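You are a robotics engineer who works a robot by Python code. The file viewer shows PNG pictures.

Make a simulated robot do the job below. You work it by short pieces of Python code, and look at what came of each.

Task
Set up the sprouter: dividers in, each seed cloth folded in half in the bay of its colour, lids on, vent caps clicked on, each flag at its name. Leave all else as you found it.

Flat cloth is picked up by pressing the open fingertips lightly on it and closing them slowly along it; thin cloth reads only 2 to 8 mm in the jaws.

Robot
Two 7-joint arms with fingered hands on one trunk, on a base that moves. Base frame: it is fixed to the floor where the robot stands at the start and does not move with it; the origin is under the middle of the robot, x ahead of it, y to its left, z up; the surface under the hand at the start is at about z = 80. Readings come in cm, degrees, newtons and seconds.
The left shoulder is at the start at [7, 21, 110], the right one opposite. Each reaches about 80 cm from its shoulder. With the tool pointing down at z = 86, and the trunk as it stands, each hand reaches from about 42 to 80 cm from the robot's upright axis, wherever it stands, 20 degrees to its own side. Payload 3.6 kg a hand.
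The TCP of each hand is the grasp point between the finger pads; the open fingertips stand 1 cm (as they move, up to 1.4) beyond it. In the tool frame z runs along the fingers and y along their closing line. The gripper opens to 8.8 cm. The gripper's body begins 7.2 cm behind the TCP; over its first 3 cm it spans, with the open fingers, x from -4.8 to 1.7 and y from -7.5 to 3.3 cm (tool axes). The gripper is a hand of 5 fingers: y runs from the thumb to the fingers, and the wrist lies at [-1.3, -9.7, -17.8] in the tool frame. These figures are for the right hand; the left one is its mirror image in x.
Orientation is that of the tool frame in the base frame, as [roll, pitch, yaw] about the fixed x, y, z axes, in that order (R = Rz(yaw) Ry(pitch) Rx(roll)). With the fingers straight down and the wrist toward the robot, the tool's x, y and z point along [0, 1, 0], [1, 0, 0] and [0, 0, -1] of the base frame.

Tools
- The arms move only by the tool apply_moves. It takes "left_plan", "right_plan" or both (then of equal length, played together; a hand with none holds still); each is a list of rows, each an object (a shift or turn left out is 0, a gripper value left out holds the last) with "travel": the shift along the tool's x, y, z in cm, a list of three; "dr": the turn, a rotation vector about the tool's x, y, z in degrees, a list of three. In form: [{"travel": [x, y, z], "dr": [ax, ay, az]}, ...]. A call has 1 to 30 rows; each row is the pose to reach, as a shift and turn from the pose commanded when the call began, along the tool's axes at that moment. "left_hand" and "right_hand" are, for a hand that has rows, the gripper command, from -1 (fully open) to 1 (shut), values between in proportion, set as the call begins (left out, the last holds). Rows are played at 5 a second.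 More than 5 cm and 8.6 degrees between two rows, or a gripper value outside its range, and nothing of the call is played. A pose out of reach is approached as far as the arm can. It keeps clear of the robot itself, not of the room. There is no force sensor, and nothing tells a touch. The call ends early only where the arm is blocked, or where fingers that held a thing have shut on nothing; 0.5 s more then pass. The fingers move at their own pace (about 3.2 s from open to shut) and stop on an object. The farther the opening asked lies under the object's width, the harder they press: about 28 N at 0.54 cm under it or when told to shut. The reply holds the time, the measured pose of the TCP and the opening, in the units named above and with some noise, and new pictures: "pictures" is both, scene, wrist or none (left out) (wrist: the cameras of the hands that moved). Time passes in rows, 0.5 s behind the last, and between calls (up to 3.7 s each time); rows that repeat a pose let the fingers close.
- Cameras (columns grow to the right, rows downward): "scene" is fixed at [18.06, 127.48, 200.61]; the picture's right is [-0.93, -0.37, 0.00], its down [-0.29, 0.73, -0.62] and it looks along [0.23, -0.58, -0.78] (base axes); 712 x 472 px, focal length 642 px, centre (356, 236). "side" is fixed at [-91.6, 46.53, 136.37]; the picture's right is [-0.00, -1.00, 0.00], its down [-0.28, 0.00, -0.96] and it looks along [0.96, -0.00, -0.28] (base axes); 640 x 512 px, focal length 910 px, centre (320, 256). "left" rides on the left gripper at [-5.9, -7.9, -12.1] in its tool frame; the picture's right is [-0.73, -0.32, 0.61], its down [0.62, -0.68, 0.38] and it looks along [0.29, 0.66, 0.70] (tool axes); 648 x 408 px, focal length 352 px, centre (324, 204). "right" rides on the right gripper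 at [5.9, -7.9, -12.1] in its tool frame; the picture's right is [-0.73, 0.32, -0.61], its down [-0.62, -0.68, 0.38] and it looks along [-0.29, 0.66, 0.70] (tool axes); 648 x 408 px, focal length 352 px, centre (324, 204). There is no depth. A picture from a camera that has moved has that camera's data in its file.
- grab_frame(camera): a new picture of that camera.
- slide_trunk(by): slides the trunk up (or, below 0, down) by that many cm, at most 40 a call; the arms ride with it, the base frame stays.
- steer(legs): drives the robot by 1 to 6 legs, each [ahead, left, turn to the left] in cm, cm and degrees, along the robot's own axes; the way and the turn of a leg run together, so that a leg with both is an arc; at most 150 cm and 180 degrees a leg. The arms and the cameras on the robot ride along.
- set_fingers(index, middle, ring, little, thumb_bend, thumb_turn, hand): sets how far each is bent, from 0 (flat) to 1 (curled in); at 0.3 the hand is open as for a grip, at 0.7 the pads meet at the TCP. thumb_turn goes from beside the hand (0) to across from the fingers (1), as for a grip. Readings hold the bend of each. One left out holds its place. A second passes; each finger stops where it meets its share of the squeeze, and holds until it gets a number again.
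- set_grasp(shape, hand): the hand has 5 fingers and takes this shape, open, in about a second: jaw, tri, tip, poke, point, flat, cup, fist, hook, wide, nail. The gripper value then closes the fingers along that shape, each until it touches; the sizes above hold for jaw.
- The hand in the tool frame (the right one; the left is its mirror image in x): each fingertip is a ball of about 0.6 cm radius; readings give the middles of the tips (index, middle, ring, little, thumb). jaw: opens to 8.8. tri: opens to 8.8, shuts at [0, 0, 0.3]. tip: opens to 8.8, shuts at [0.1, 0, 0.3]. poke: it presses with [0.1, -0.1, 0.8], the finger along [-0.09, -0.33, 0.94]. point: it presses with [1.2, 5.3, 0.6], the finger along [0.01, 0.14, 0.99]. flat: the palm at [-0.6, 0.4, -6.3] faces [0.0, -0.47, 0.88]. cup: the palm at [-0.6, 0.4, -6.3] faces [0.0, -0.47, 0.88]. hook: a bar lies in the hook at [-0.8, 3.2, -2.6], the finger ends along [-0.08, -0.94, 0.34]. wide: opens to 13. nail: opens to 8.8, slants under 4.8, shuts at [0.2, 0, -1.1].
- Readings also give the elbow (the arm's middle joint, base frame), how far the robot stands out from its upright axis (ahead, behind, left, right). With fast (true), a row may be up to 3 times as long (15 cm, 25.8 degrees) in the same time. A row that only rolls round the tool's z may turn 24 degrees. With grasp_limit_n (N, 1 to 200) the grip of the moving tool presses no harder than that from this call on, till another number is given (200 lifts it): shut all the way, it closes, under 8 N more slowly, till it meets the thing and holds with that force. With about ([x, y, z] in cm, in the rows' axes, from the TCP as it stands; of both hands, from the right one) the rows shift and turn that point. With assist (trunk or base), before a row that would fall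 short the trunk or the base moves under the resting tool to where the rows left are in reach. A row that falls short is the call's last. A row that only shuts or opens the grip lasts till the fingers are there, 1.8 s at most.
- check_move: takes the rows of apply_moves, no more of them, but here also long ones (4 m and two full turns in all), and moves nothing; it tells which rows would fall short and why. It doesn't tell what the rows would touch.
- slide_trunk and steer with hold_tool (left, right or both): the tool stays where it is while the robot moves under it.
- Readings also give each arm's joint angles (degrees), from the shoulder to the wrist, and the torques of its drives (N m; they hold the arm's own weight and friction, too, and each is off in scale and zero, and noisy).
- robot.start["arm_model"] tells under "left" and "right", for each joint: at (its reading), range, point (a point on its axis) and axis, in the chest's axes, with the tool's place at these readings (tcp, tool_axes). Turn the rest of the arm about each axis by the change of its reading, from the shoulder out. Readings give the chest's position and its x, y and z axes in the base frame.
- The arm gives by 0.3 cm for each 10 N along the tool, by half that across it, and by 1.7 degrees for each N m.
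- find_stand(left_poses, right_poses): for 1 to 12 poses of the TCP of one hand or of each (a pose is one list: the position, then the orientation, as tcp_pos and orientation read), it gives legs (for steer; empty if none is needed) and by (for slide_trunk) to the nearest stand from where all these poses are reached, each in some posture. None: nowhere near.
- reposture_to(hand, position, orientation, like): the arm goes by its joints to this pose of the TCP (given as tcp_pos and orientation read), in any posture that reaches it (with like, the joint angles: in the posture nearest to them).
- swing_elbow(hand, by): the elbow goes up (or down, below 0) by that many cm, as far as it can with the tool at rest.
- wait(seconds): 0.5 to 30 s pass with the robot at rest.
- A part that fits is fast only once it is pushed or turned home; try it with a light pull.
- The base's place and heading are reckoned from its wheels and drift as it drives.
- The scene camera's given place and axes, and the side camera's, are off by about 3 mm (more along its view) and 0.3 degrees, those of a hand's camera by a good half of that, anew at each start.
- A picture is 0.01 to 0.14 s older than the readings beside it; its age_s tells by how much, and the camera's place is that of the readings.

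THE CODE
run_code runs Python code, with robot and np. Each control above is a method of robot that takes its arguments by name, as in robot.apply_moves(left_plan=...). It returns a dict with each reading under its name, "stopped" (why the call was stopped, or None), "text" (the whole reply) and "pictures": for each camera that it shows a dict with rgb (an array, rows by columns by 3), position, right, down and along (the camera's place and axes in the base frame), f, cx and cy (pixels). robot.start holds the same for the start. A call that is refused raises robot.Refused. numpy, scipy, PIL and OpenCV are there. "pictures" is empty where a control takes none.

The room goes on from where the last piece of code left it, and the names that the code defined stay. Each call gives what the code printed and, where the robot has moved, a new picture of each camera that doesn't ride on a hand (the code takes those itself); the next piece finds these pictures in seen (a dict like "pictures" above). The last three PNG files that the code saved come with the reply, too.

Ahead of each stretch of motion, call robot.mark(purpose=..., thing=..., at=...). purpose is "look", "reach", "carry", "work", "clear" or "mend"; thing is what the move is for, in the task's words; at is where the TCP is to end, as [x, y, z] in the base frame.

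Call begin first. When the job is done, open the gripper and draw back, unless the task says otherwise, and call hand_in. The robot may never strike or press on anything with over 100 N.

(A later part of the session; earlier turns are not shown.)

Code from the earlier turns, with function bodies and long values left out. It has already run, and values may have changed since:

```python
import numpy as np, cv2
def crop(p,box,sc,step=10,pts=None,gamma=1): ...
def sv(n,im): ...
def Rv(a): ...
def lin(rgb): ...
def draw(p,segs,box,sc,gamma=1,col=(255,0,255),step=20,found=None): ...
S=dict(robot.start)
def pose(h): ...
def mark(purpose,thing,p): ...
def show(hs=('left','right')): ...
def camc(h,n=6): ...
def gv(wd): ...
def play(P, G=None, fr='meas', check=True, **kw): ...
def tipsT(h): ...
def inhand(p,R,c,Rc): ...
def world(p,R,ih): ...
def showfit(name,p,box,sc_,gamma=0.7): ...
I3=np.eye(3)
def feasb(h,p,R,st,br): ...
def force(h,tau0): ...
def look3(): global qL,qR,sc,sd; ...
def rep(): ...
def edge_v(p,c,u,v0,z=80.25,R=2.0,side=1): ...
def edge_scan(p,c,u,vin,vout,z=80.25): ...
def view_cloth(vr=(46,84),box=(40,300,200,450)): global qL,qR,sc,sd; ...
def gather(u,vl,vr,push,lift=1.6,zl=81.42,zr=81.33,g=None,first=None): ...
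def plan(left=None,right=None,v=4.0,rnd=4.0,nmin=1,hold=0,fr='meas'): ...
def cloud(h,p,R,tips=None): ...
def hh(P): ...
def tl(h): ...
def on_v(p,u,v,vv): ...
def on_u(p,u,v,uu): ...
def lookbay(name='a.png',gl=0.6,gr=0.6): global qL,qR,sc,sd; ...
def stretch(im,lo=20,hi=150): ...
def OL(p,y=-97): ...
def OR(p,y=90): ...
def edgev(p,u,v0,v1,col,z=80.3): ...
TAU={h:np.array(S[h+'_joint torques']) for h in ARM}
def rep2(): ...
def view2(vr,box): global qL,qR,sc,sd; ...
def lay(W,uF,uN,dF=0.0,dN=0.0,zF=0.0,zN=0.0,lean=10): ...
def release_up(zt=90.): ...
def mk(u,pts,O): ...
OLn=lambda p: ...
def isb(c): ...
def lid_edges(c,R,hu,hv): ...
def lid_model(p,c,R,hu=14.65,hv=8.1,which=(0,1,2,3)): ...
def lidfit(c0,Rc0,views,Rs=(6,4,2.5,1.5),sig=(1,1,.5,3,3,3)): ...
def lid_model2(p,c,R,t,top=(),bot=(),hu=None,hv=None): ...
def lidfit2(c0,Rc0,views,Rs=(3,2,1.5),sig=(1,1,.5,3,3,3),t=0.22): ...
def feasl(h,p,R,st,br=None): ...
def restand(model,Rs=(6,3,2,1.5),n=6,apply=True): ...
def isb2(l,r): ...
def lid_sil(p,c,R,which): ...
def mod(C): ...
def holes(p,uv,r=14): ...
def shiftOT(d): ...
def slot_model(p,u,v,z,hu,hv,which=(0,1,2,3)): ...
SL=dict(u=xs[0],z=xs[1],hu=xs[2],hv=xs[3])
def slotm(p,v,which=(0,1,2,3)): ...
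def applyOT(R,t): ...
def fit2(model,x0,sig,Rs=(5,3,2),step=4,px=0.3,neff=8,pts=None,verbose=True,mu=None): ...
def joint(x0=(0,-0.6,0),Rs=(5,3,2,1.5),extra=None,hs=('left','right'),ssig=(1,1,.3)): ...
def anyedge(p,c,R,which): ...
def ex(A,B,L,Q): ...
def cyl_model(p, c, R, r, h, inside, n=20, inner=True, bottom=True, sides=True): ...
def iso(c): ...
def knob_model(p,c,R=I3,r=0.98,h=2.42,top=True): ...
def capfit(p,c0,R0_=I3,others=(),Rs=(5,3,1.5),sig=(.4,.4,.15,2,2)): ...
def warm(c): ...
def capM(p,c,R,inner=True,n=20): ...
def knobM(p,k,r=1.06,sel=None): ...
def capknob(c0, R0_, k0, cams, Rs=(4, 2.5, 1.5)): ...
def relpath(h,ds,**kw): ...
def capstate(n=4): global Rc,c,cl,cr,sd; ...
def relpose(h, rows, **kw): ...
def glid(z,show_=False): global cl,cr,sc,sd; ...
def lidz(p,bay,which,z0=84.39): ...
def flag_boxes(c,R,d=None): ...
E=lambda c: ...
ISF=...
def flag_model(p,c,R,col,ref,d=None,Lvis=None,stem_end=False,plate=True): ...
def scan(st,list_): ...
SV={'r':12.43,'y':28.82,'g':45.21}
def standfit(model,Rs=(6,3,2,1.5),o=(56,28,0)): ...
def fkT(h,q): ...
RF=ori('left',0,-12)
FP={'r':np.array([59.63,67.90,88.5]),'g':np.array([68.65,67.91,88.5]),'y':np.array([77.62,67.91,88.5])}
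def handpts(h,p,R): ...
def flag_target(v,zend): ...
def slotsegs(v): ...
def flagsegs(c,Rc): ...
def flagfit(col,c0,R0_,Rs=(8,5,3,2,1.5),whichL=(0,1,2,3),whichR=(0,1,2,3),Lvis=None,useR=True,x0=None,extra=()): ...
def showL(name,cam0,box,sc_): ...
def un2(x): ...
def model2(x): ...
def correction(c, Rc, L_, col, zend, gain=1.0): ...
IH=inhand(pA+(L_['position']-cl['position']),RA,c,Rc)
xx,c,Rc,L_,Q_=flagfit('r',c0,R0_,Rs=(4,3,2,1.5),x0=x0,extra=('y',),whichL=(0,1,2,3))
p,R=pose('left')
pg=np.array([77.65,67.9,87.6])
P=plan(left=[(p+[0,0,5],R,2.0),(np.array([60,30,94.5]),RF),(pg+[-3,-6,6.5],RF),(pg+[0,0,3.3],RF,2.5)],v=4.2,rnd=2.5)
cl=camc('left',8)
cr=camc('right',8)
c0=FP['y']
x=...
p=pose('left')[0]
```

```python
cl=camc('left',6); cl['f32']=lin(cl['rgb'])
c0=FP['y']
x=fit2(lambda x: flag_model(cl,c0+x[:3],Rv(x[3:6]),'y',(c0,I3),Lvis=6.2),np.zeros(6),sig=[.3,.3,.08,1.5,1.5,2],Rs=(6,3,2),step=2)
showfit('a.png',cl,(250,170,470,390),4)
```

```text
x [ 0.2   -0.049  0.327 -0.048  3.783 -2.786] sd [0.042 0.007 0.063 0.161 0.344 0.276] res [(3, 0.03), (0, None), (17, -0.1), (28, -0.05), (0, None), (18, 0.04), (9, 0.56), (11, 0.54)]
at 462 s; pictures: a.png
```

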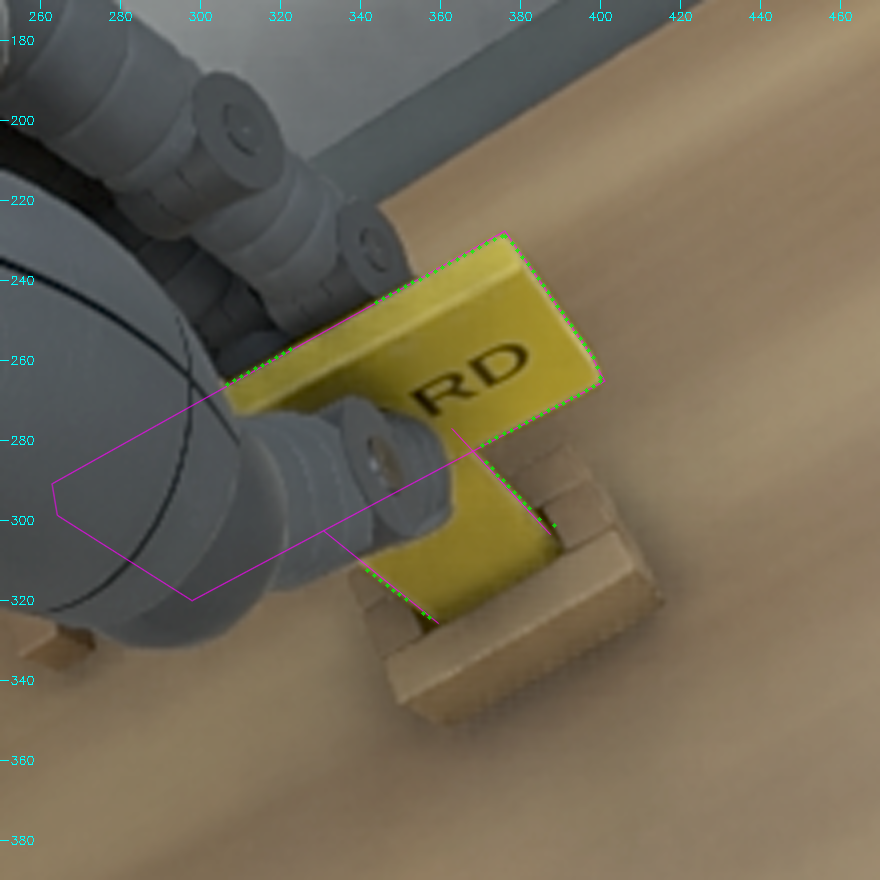

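```python
p,R=pose('left')
RI=Rv([0,-4.6,1.0])@RF
pt=np.array([56.45,SV['y']+0.08,91.5])
mark('carry','mustard flag',[56.5,SV['y']+0.08,87.2])
P=plan(left=[(p+[-0.08,0,2.5],R,1.2),(p+[-0.3,0,8.5],R,3.0),(np.array([60,38,95.5]),RI),(pt+[0,0,2.2],RI,3.0),(pt,RI,1.5)],v=4.0,rnd=3.0)
print(len(P['left']),np.round([q[0] for q in P['left']],1).tolist())
play(P); show(['left'])
```

```text
17 [[77.8, 67.8, 88.6], [77.8, 67.8, 90.2], [77.7, 67.8, 93.1], [76.8, 66.4, 95.7], [74.8, 63.0, 95.9], [72.7, 59.6, 95.8], [70.7, 56.2, 95.8], [68.7, 52.7, 95.7], [66.7, 49.3, 95.7], [64.6, 45.9, 95.6], [62.6, 42.4, 95.6], [60.7, 39.0, 95.5], [59.2, 36.0, 95.1], [58.1, 33.2, 94.6], [57.1, 30.5, 94.0], [56.5, 28.9, 92.7], [56.4, 28.9, 91.5]]
t 466.3 stopped None stand [  5.69  35.02  -6.61 120.59]
left [56.56 28.77 91.35] y [0.997 0.022 0.08 ] z [ 0.083 -0.203 -0.976] w 0.0 q [86.5, 23.0, -110.3, 110.9, 33.1, -72.5, 116.7] elb [ 46.  61. 118.]
at 466 s; pictures: scene, side
```

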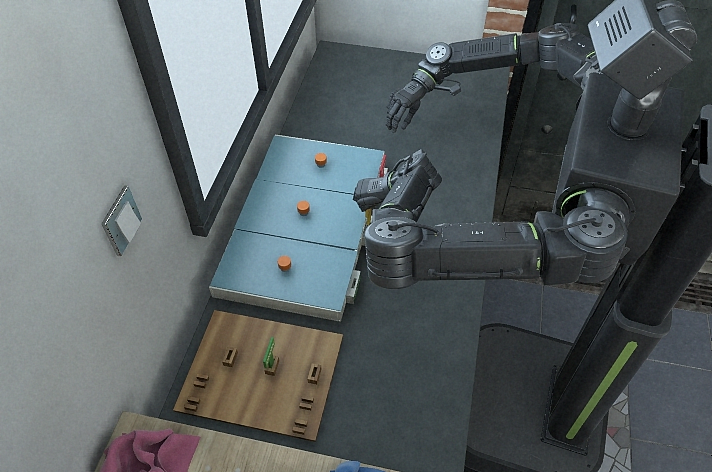

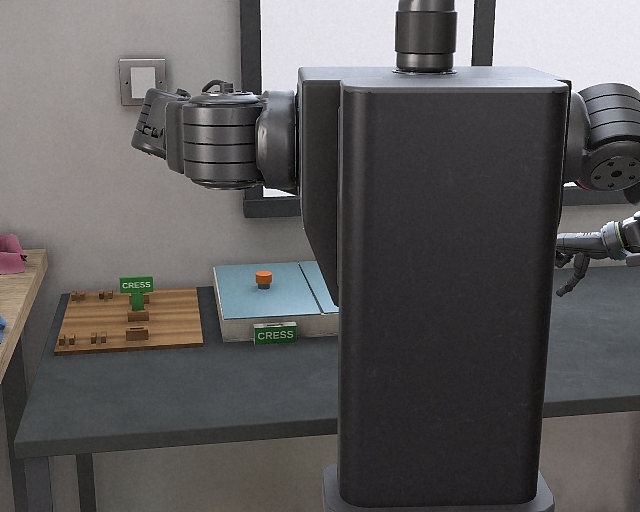

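```python
cl=camc('left',8); cr=camc('right',8)
for p_ in (cl,cr): p_['f32']=lin(p_['rgb'])
c0,R0_=world(*pose('left'),IH)
sv('a.png',draw(cl,slotsegs(SV['y'])+flagsegs(c0,R0_),(260,190,480,400),4,0.8))
sv('b.png',draw(cr,slotsegs(SV['y'])+flagsegs(c0,R0_),(140,0,260,110),8,0.8))
```

```text
at 466 s; pictures: a.png, b.png
```

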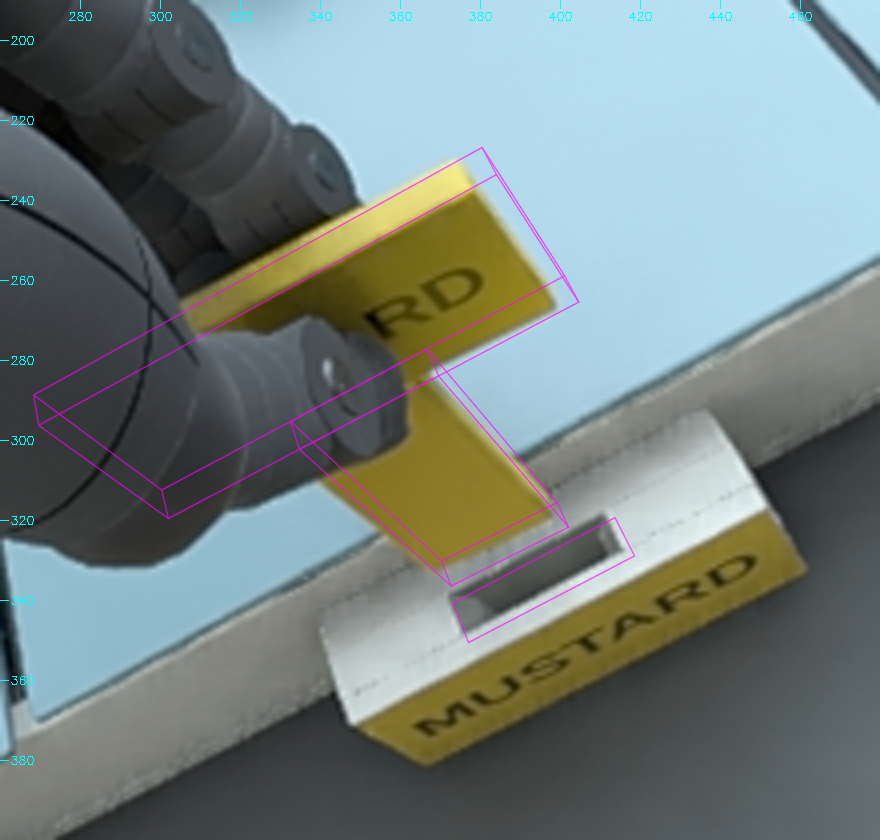

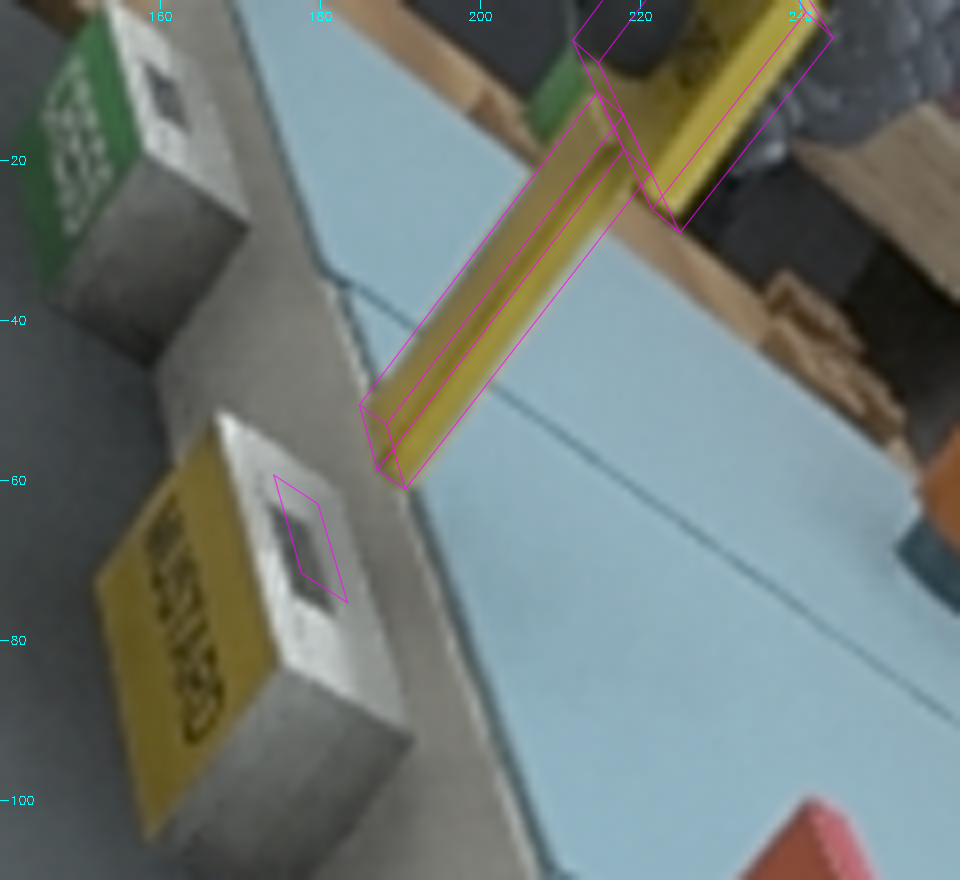

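```python
x0=np.r_[[-0.1,0.25,0.1,0,-1,0],xx[6:]]
xy,c,Rc,L_,Q_=flagfit('y',c0,R0_,Rs=(6,4,3,2,1.5),x0=x0,extra=('g','r'))
print('cam shifts',np.round(L_['position']-cl['position'],2),np.round(Q_['position']-cr['position'],2))
showL('a.png',cl,(290,210,440,360),6); showL('b.png',cr,(140,0,260,110),8)
```

```text
x [ 0.013  0.178  0.304 -0.989  0.337 -5.067  0.054 -0.119 -0.206 -0.292  0.072  0.012  0.049 -0.146 -0.17   0.141  0.241 -0.076] sd [0.034 0.036 0.027 0.224 0.212 0.303 0.084 0.063 0.066 0.171 0.213 0.191 0.063 0.047 0.126 0.122 0.131 0.116] res [(2, 0.79), (0, None), (17, 0.49), (14, 0.4), (0, None), (15, -0.04), (2, 0.59), (16, 0.0), (18, -0.05), (18, -0.31), (5, -0.24), (22, 0.12), (5, -0.56), (23, 0.0), (2, -0.47), (0, None), (3, 0.58), (0, None), (0, None), (11, 0.13), (2, -0.13), (3, -0.09), (1, -0.72), (23, -0.14), (3, -0.19), (5, 0.06), (3, -0.11), (6, -0.02), (2, -0.19), (2, -0.07), (2, 0.02), (3, 0.11), (4, -0.22), (3, 0.03), (3, -0.26), (12, 0.07)]
end-slot [0.03 0.07 1.81] rot [ 0.25  1.02 -5.83]
cam shifts [-0.08 -0.14  0.18] [-0.14 -0.02  0.18]
at 466 s; pictures: a.png, b.png
```

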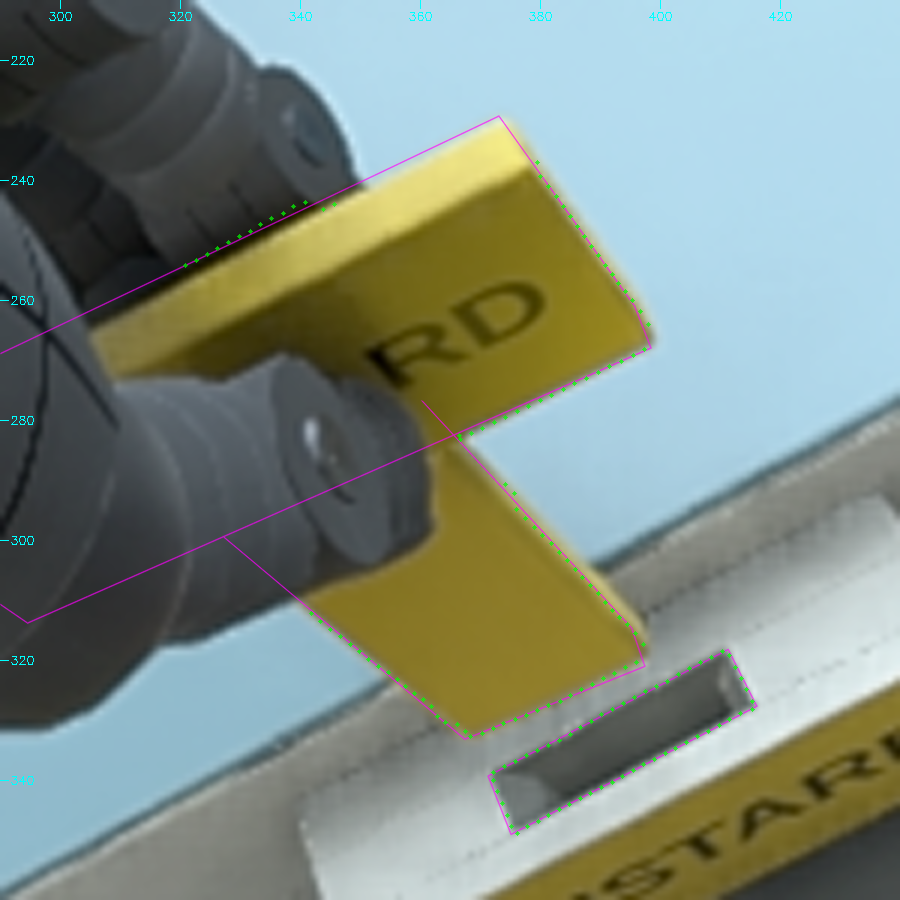

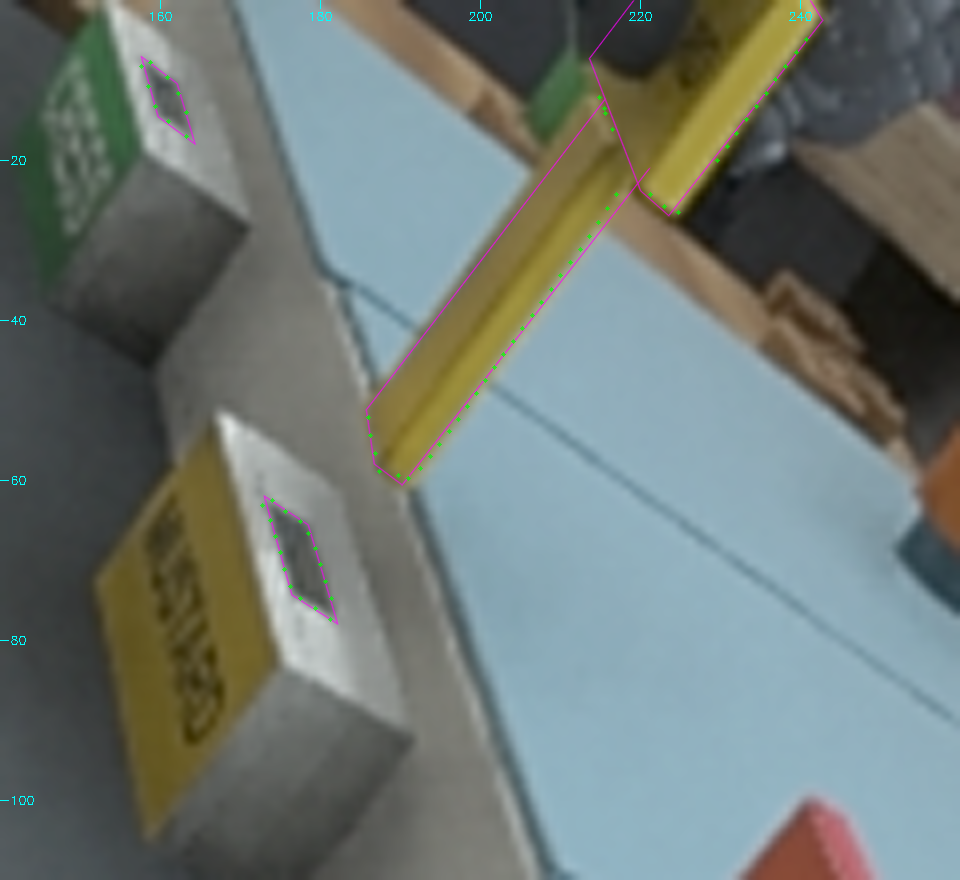

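```python
ISF['y']=lambda c:(c[0]+c[1])/2-c[2]>0.17 and c[1]>0.8*c[0]
xy,c,Rc,L_,Q_=flagfit('y',c0,R0_,Rs=(6,4,3,2,1.5),x0=x0,extra=('g','r'))
print('cam shifts',np.round(L_['position']-cl['position'],2),np.round(Q_['position']-cr['position'],2))
showL('a.png',cl,(290,210,440,360),6); showL('b.png',cr,(140,0,260,110),8)
```

```text
x [-0.131  0.15   0.316 -1.263 -0.784 -2.615  0.119 -0.199 -0.248 -0.467 -0.139  0.033  0.013 -0.151 -0.115  0.15   0.281 -0.095] sd [0.033 0.036 0.026 0.216 0.204 0.253 0.082 0.062 0.062 0.168 0.204 0.19  0.061 0.045 0.123 0.117 0.131 0.115] res [(3, 0.32), (0, None), (17, 0.19), (36, 0.25), (0, None), (18, -0.22), (3, -0.03), (16, -0.15), (18, 0.13), (21, 0.34), (5, -0.29), (22, 0.11), (5, -0.38), (23, 0.06), (2, -0.09), (0, None), (0, None), (0, None), (0, None), (14, 0.17), (2, 0.63), (3, 0.0), (14, 0.36), (22, -0.15), (3, -0.1), (5, 0.11), (3, -0.21), (5, -0.07), (2, -0.1), (2, -0.05), (2, -0.05), (2, 0.01), (4, -0.25), (3, 0.03), (3, -0.26), (12, 0.06)]
end-slot [ 0.03 -0.    1.82] rot [-0.04 -0.08 -3.37]
cam shifts [-0.08 -0.24  0.23] [-0.12  0.03  0.14]
at 466 s; pictures: a.png, b.png
```

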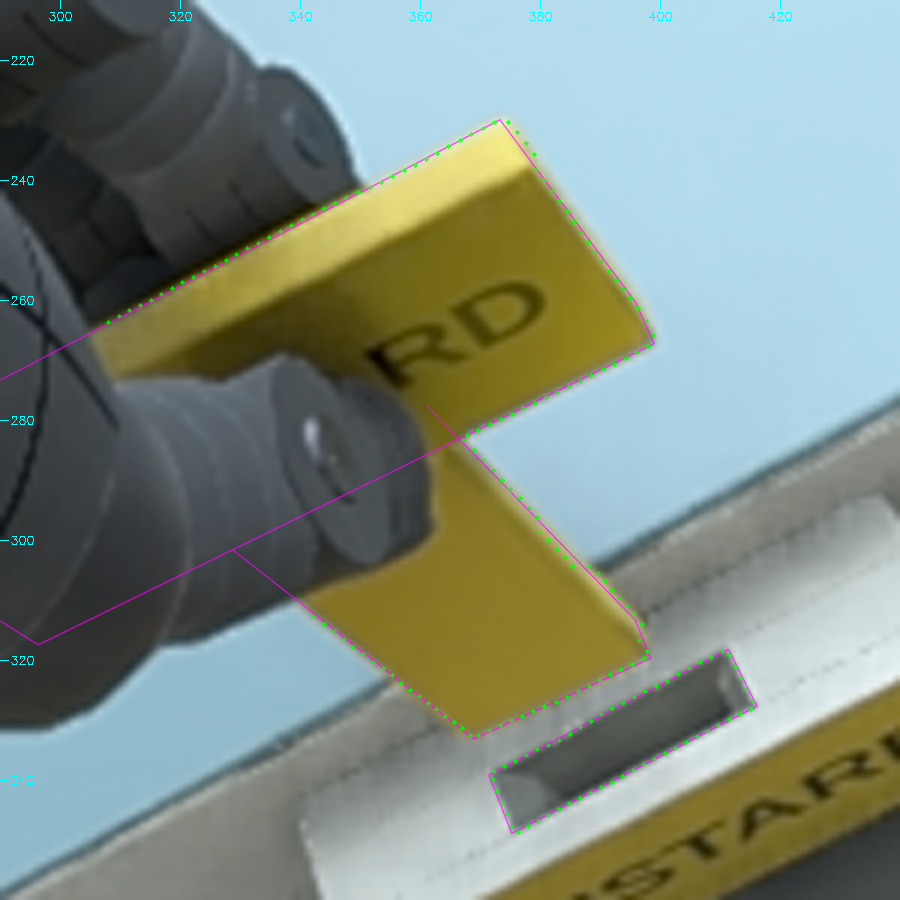

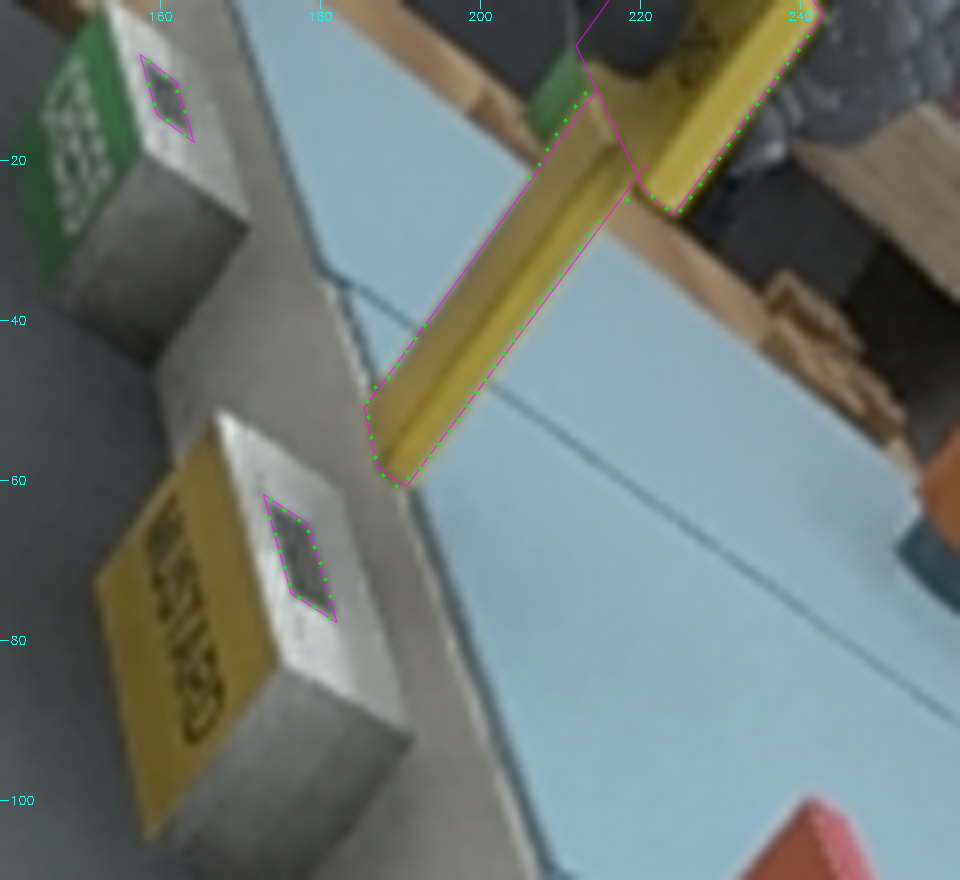

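```python
dd,w=correction(c,Rc,L_,'y',0.25,gain=0.85); dd[0]-=0.04; print(np.round(dd,2),np.round(w,2))
pA,RA=pose('left'); dA=L_['position']-cl['position']; IHy=inhand(pA+dA,RA,c,Rc)
relpose('left',[(dd*[a,a,b],w*a) for a,b in ((0.5,0.3),(0.9,0.65),(1,0.9),(1,1))]); show(['left']); print(np.round(pose('left')[0]-pA,2))
```

```text
[-0.05  0.   -1.57] [0.03 0.07 2.86]
t 467.6 stopped None stand [  5.69  35.02  -6.61 120.53]
left [56.56 28.83 89.75] y [0.995 0.067 0.078] z [ 0.09  -0.198 -0.976] w 0.0 q [87.6, 20.6, -114.4, 109.2, 33.0, -72.0, 122.0] elb [ 46.  60. 118.]
[ 0.    0.06 -1.6 ]
at 468 s; pictures: scene, side
```

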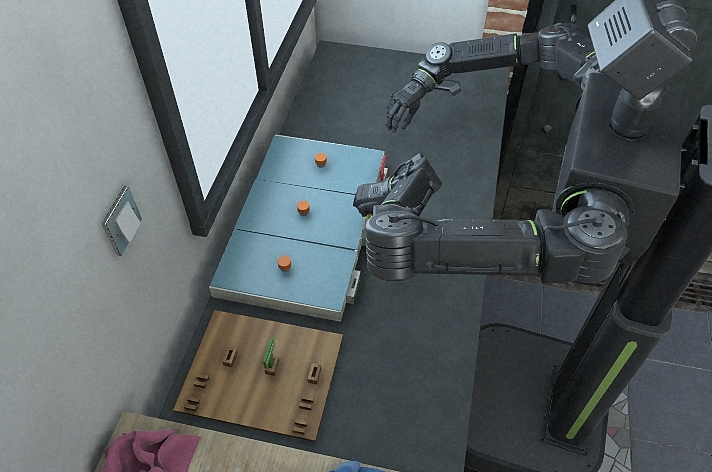

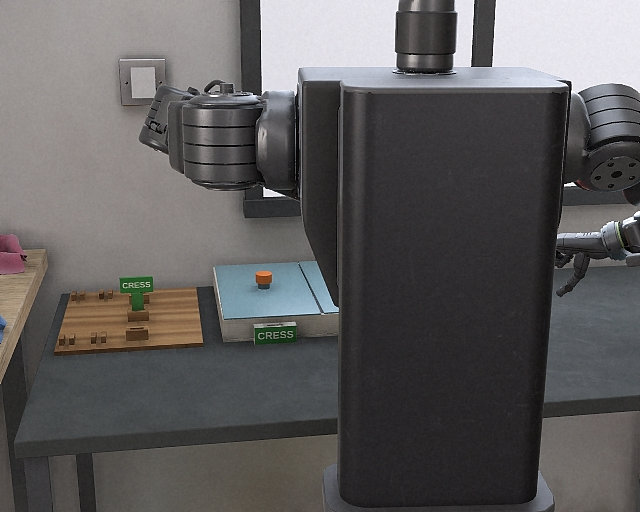

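```python
cl=camc('left',8); cr=camc('right',8)
for p_ in (cl,cr): p_['f32']=lin(p_['rgb'])
pB,RB=pose('left')
c0,R0_=world(pB+dA,RB,IHy)
xy2,c,Rc,L_,Q_=flagfit('y',c0,R0_,Rs=(4,3,2,1.5),x0=np.r_[np.zeros(6),xy[6:]],extra=('g','r'))
showL('a.png',cl,(340,280,430,360),10); showL('b.png',cr,(150,20,240,100),10)
```

```text
x [-0.054 -0.127  0.03   2.701  0.351  1.371  0.097 -0.153 -0.165 -0.344  0.096  0.257  0.033 -0.146 -0.203  0.134  0.3   -0.13 ] sd [0.029 0.028 0.022 0.207 0.205 0.243 0.075 0.058 0.057 0.172 0.203 0.185 0.058 0.043 0.105 0.105 0.134 0.118] res [(2, -0.14), (0, None), (17, 0.01), (33, 0.06), (0, None), (18, -0.06), (3, 0.33), (16, -0.01), (18, 0.15), (21, 0.45), (5, -0.01), (7, 0.08), (3, -0.86), (24, 0.05), (1, 0.03), (0, None), (2, 0.15), (7, 0.04), (0, None), (14, 0.36), (2, -0.29), (3, 0.01), (13, 0.03), (23, -0.04), (3, -0.2), (3, 0.13), (3, -0.35), (5, 0.02), (2, -0.13), (2, -0.13), (2, -0.04), (2, 0.08), (4, -0.19), (3, 0.12), (3, -0.29), (12, 0.09)]
end-slot [-0.1   0.3   0.26] rot [2.76 0.39 0.58]
at 468 s; pictures: a.png, b.png
```

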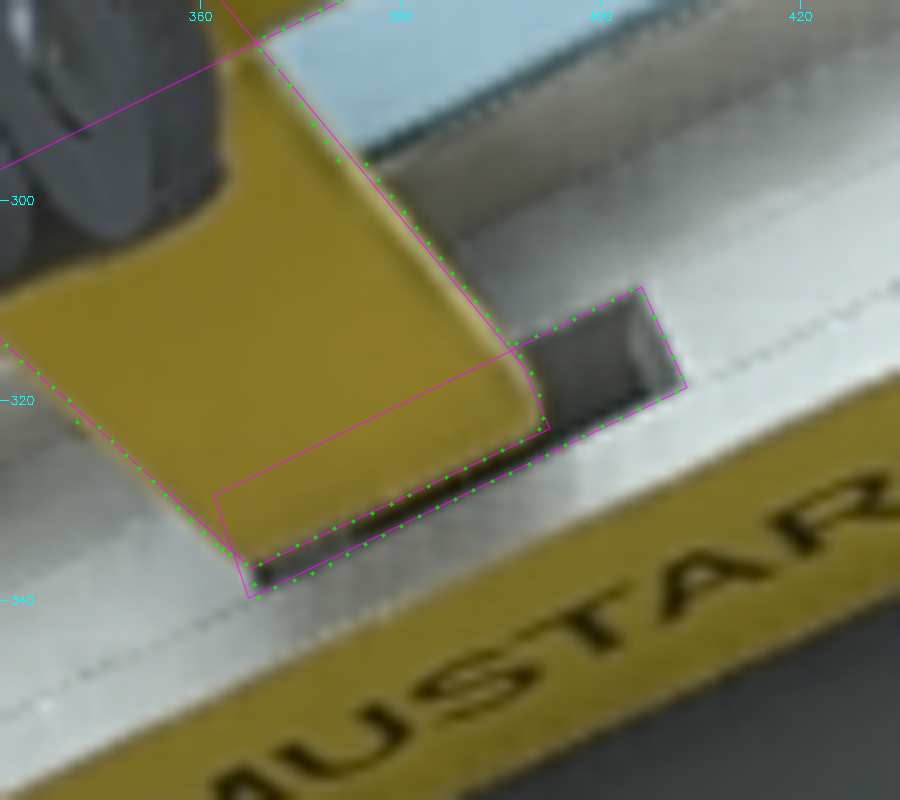

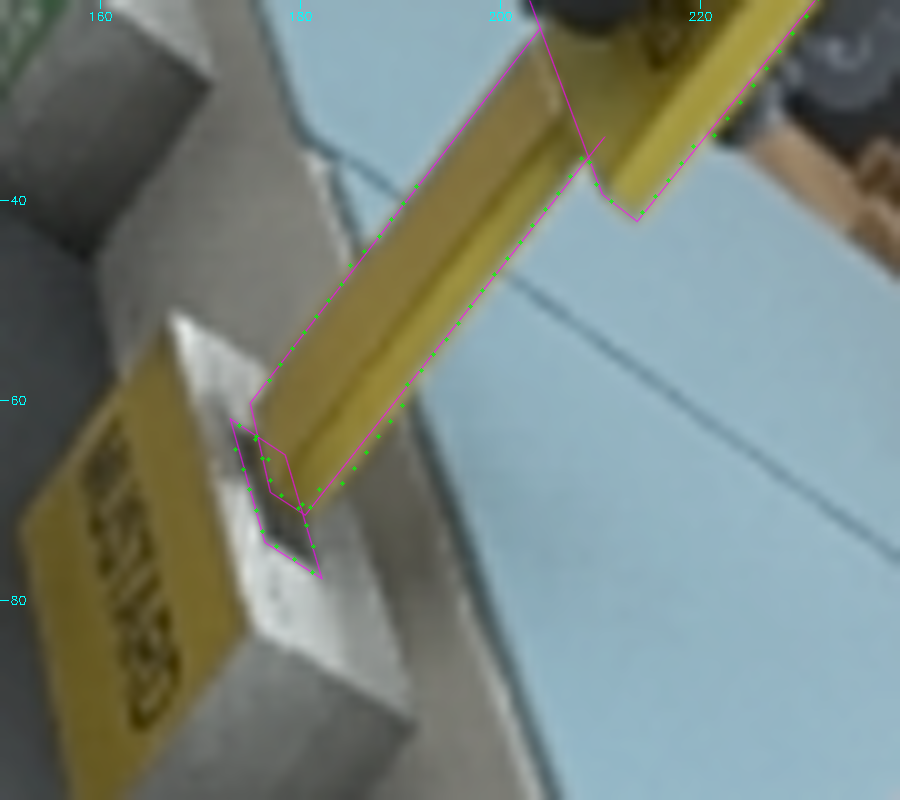

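```python
mark('work','mustard flag',pB+[0.05,0,-2.7])
TAU['left']=np.array(S['left_joint torques'])
w=np.array([-2.2,0,-0.4]); s=np.array([0.06,-0.05,0])
relpose('left',[(s*0.7,w*0.7),(s+[0,0,-0.05],w),(s+[0,0,-0.25],w),(s+[0,0,-0.5],w),(s+[0,0,-0.7],w)])
F1=force('left',TAU['left'])[0]; dz=(pose('left')[0]-pB); print(np.round(dz,2),F1)
if F1[2]<2.5 and dz[2]<-0.55:
    relpath('left',[[0,0,-0.5],[0,0,-1.1],[0,0,-1.6],[0,0,-1.95],[0,0,-2.25]])
    print(np.round(pose('left')[0]-pB,2),force('left',TAU['left'])[0])
show(['left'])
```

```text
[ 0.05 -0.07 -0.67] [0.8 0.4 0.2]
[ 0.02 -0.1  -2.72] [0.3 0.5 5.2]
t 470.9 stopped None stand [  5.69  35.02  -6.61 120.54]
left [56.59 28.72 87.03] y [0.995 0.068 0.078] z [ 0.092 -0.237 -0.967] w 0.0 q [83.1, 21.0, -114.9, 106.8, 27.6, -69.3, 123.9] elb [ 45.  60. 116.]
at 471 s; pictures: scene, side
```

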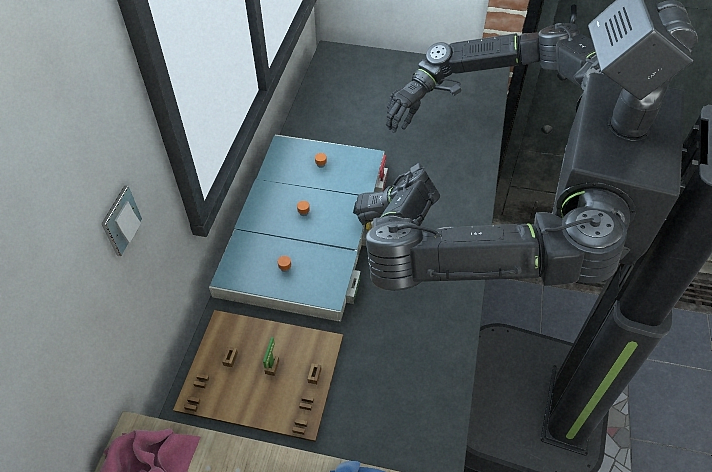

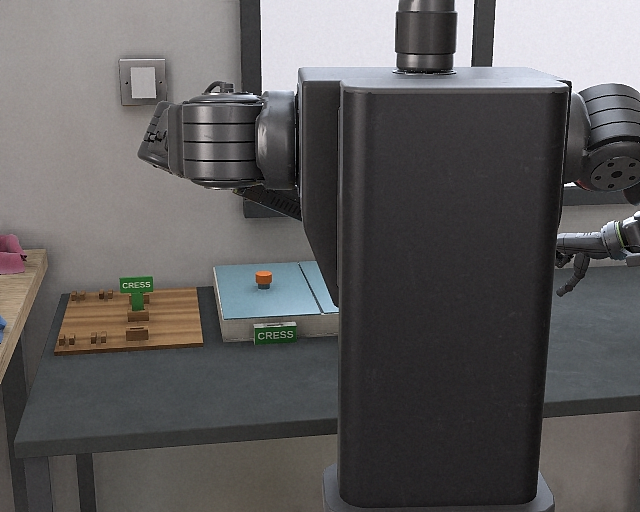

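```python
cl=camc('left',8); cr=camc('right',8)
for p_ in (cl,cr): p_['f32']=lin(p_['rgb'])
c0=c+(pose('left')[0]-pB)+[0,0.05,0]
xy3,c3,Rc3,L3,Q3=flagfit('y',c0,I3,Rs=(5,3,2,1.5),x0=np.r_[np.zeros(6),xy2[6:]],extra=('g','r'),Lvis=c0[2]-SL['z']-0.3)
print(np.round(c3,2))
showL('a.png',cl,(290,210,440,360),6); showL('b.png',cr,(140,0,260,110),8)
```

```text
x [ 0.046  0.057  0.066  0.785  1.261  1.119  0.002 -0.122 -0.324 -0.109  0.101  0.019  0.093 -0.129 -0.108  0.155  0.082  0.033] sd [0.026 0.021 0.027 0.223 0.291 0.217 0.071 0.059 0.06  0.194 0.214 0.171 0.067 0.047 0.136 0.122 0.148 0.129] res [(3, 0.16), (0, None), (18, 0.12), (38, 0.05), (0, None), (19, 0.01), (6, 0.16), (9, 1.42), (5, -0.24), (6, 0.31), (5, -0.51), (17, 0.15), (2, -0.38), (1, 1.16), (2, -0.43), (11, -0.13), (0, None), (14, 0.02), (8, -0.08), (9, 0.95), (3, -0.27), (2, -0.0), (1, 0.12), (4, 0.13), (2, -0.16), (2, -0.16), (2, 0.03), (3, 0.24), (4, -0.18), (3, 0.16), (3, -0.28), (12, 0.18)]
end-slot [-0.15  0.03 -2.4 ] rot [0.79 1.26 1.12]
[56.43 28.75 88.61]
at 471 s; pictures: a.png, b.png
```

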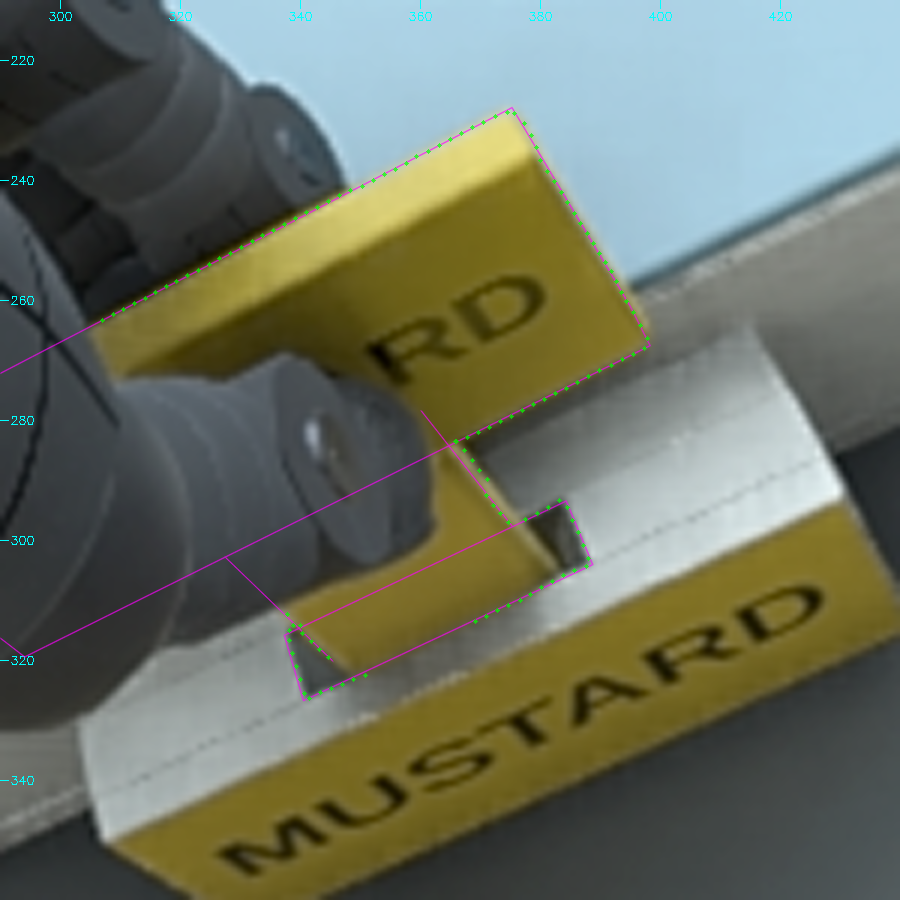

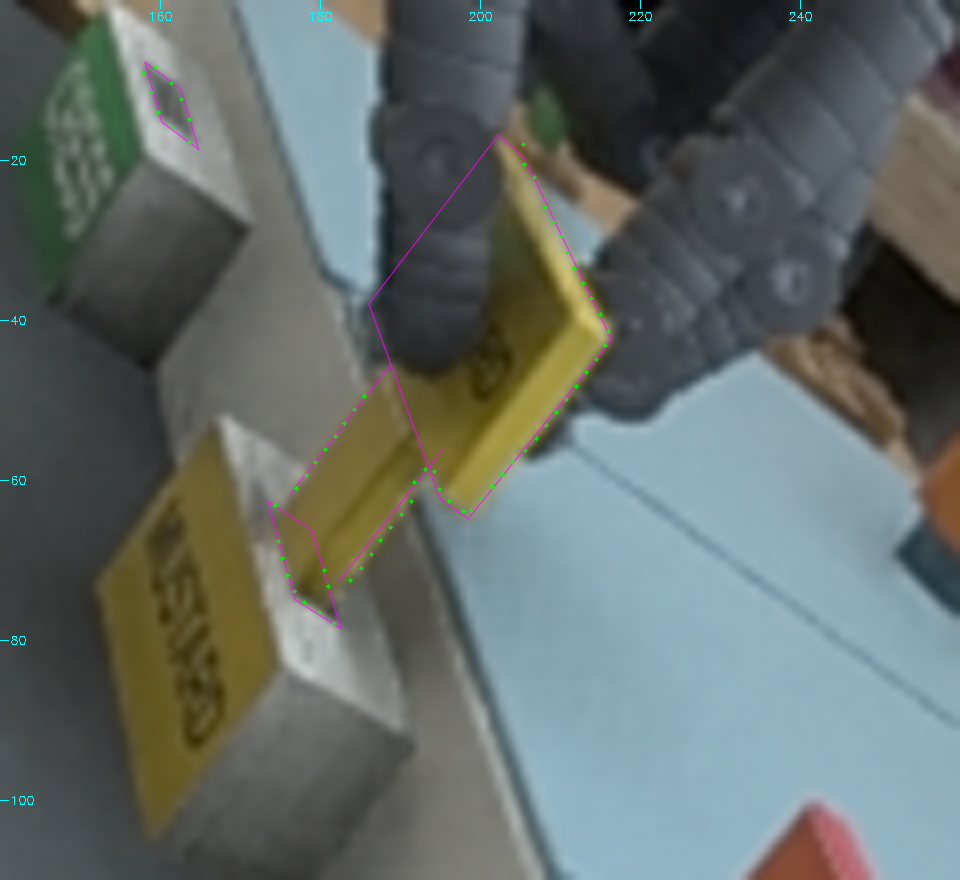

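```python
p,R=pose('left')
mark('clear','mustard flag',p+[0,0,4.5])
relpath('left',[[0,0,0.15],[0,0,0.25],[0,0,0.25],[0,0,0.3],[0,0,0.5]],left_hand=gv(2.2))
show(['left'])
p,R=pose('left')
pg=np.array([68.62,67.9,87.6])
assert S['left_grip_width']>1.6
mark('reach','cress flag',pg)
P=plan(left=[(p+[0,0,5],R,2.0),(np.array([60,43,94.0]),RF),(pg+[-2,-6,6.0],RF),(pg+[0,0,3.3],RF,2.5)],v=4.2,rnd=2.5)
play(P); show(['left'])
```

```text
t 472.5 stopped None stand [  5.69  35.02  -6.61 120.53]
left [56.6  28.68 87.29] y [0.995 0.067 0.076] z [ 0.09  -0.235 -0.968] w 2.05 q [83.3, 21.1, -114.6, 107.1, 28.1, -69.7, 123.7] elb [ 45.  60. 116.]
t 476.3 stopped None stand [  5.69  35.02  -6.61 120.58]
left [68.69 67.99 90.83] y [ 1.    -0.004 -0.   ] z [-0.001 -0.213 -0.977] w 2.05 q [95.5, 66.2, -121.4, 83.4, 87.3, -25.7, 32.0] elb [ 33.  80. 121.]
at 476 s; pictures: scene, side
```

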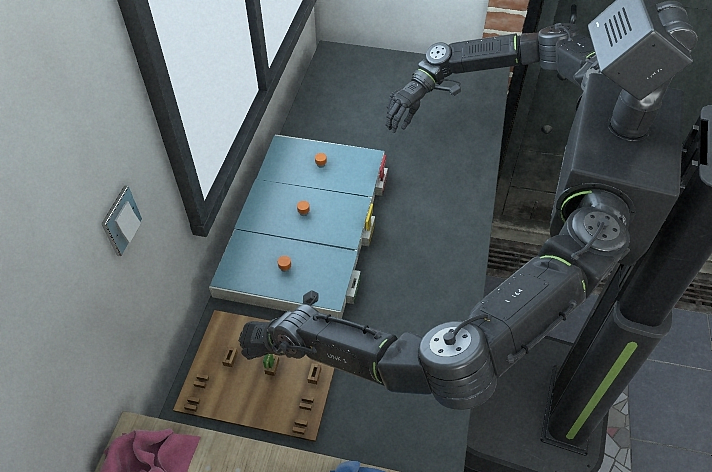

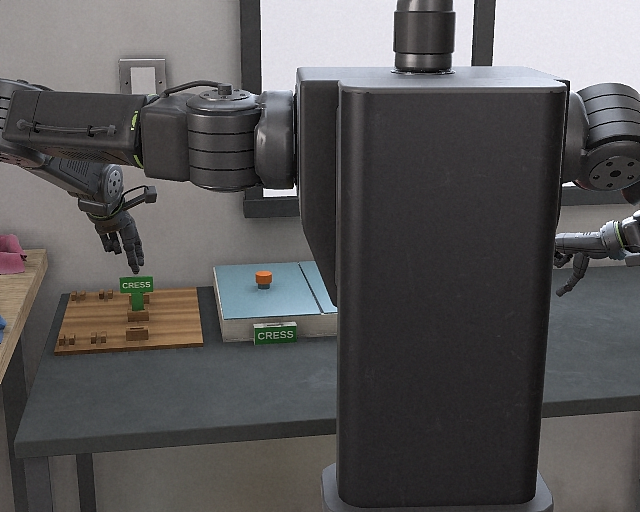

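```python
cl=camc('left',8); cr=camc('right',8)
for p_ in (cl,cr): p_['f32']=lin(p_['rgb'])
c0=FP['g']
x=fit2(lambda x: flag_model(cl,c0+x[:3],Rv(x[3:6]),'g',(c0,I3),Lvis=6.2),np.zeros(6),sig=[.3,.3,.06,1,1,2],Rs=(6,3,2),step=2)
showfit('a.png',cl,(250,190,470,408),4)
sv('b.png',crop(cr,(130,0,350,240),4))
print(np.round(c0+x[:3],2))
```

```text
x [ 0.013 -0.024 -0.008  0.472  1.114  0.667] sd [0.027 0.008 0.05  0.178 0.238 0.288] res [(3, 0.23), (0, None), (15, -0.01), (31, 0.01), (0, None), (12, -0.07), (10, -0.11), (10, -0.3)]
[68.66 67.89 88.49]
at 476 s; pictures: a.png, b.png
```

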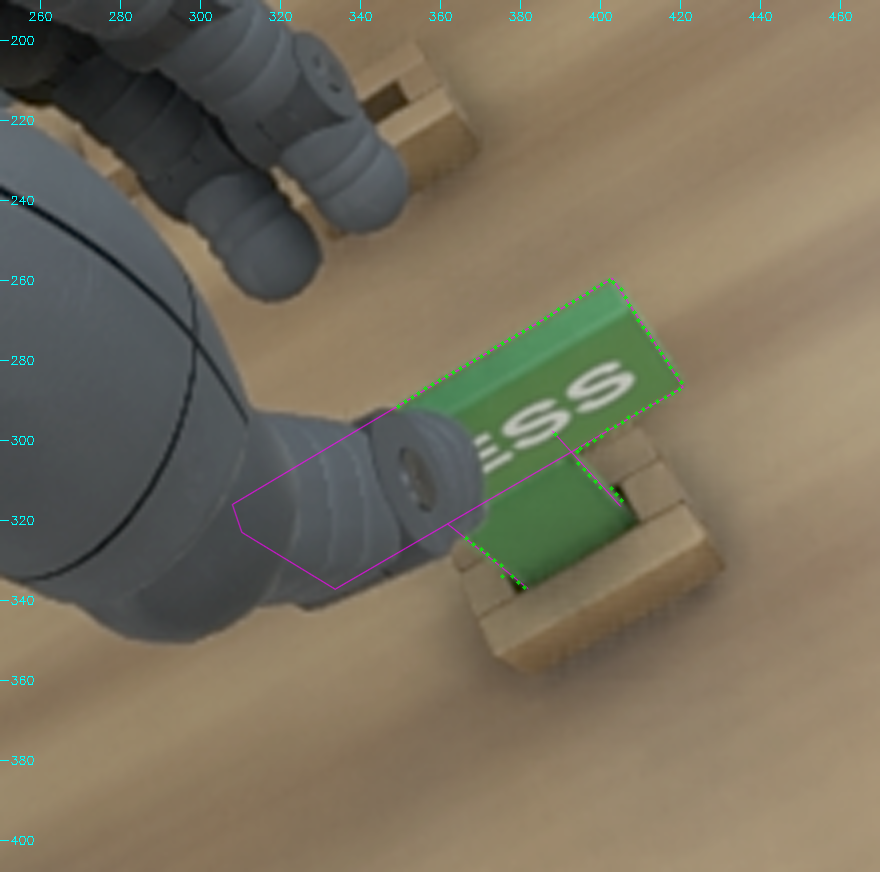

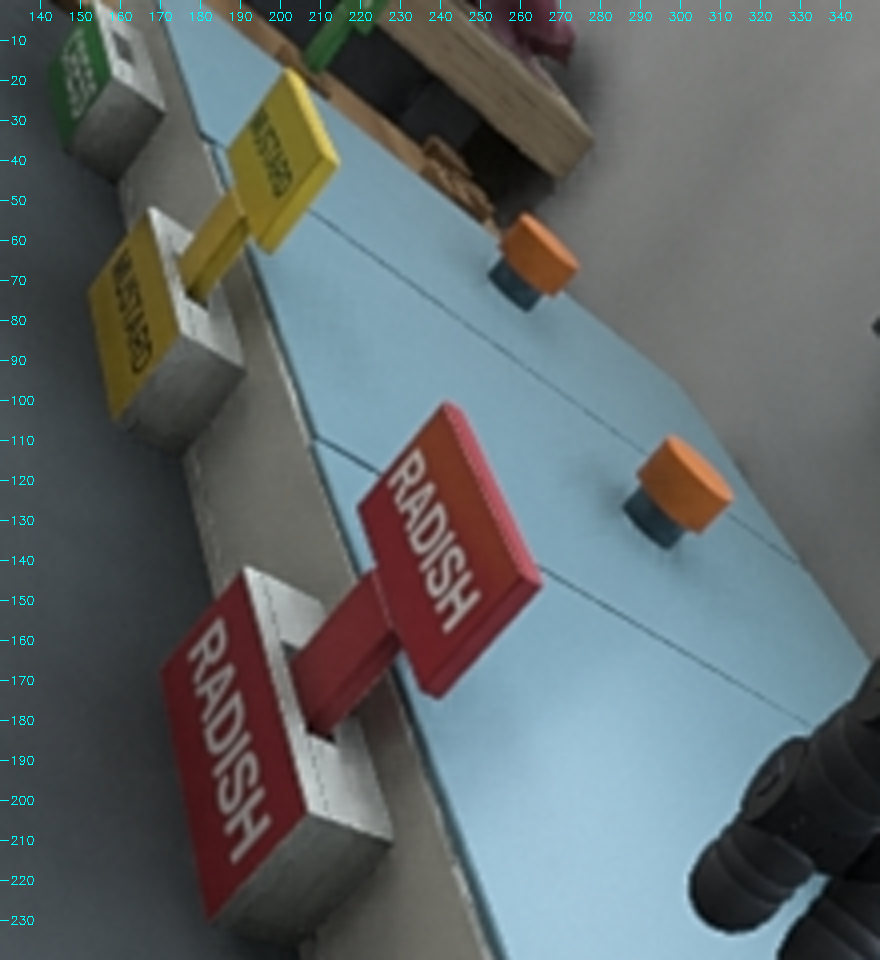

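```python
relpath('left',[[-0.01,-0.05,-0.8],[-0.02,-0.08,-1.9],[-0.02,-0.08,-2.8],[-0.02,-0.08,-3.25]])
show(['left'])
TAU['left']=np.array(S['left_joint torques'])
p=pose('left')[0]
if abs(p[0]-68.66)<0.25 and abs(p[2]-87.6)<0.3:
    relpath('left',[[0,0,0]]*4,left_hand=1,grasp_limit_n=10)
    show(['left']); print(force('left',TAU['left'])[0]); print(np.round(tipsT('left'),2))
```

```text
t 477.6 stopped None stand [  5.69  35.02  -6.61 120.58]
left [68.62 67.8  87.68] y [ 1.    -0.003  0.001] z [ 0.001 -0.213 -0.977] w 2.05 q [90.8, 64.1, -121.4, 80.8, 86.3, -21.3, 33.1] elb [ 34.  80. 119.]
t 479.5 stopped None stand [  5.69  35.02  -6.61 120.58]
left [68.61 67.83 87.67] y [ 1.    -0.003  0.001] z [ 0.001 -0.213 -0.977] w 0.0 q [90.8, 64.1, -121.4, 80.8, 86.2, -21.3, 33.2] elb [ 34.  80. 119.]
[ 2.6 -0.4 -2.5]
[[69.24 67.12 87.46]
 [69.27 68.49 87.22]
 [67.99 71.   92.35]
 [67.87 71.94 92.55]
 [67.95 67.88 87.38]]
at 480 s; pictures: scene, side
```

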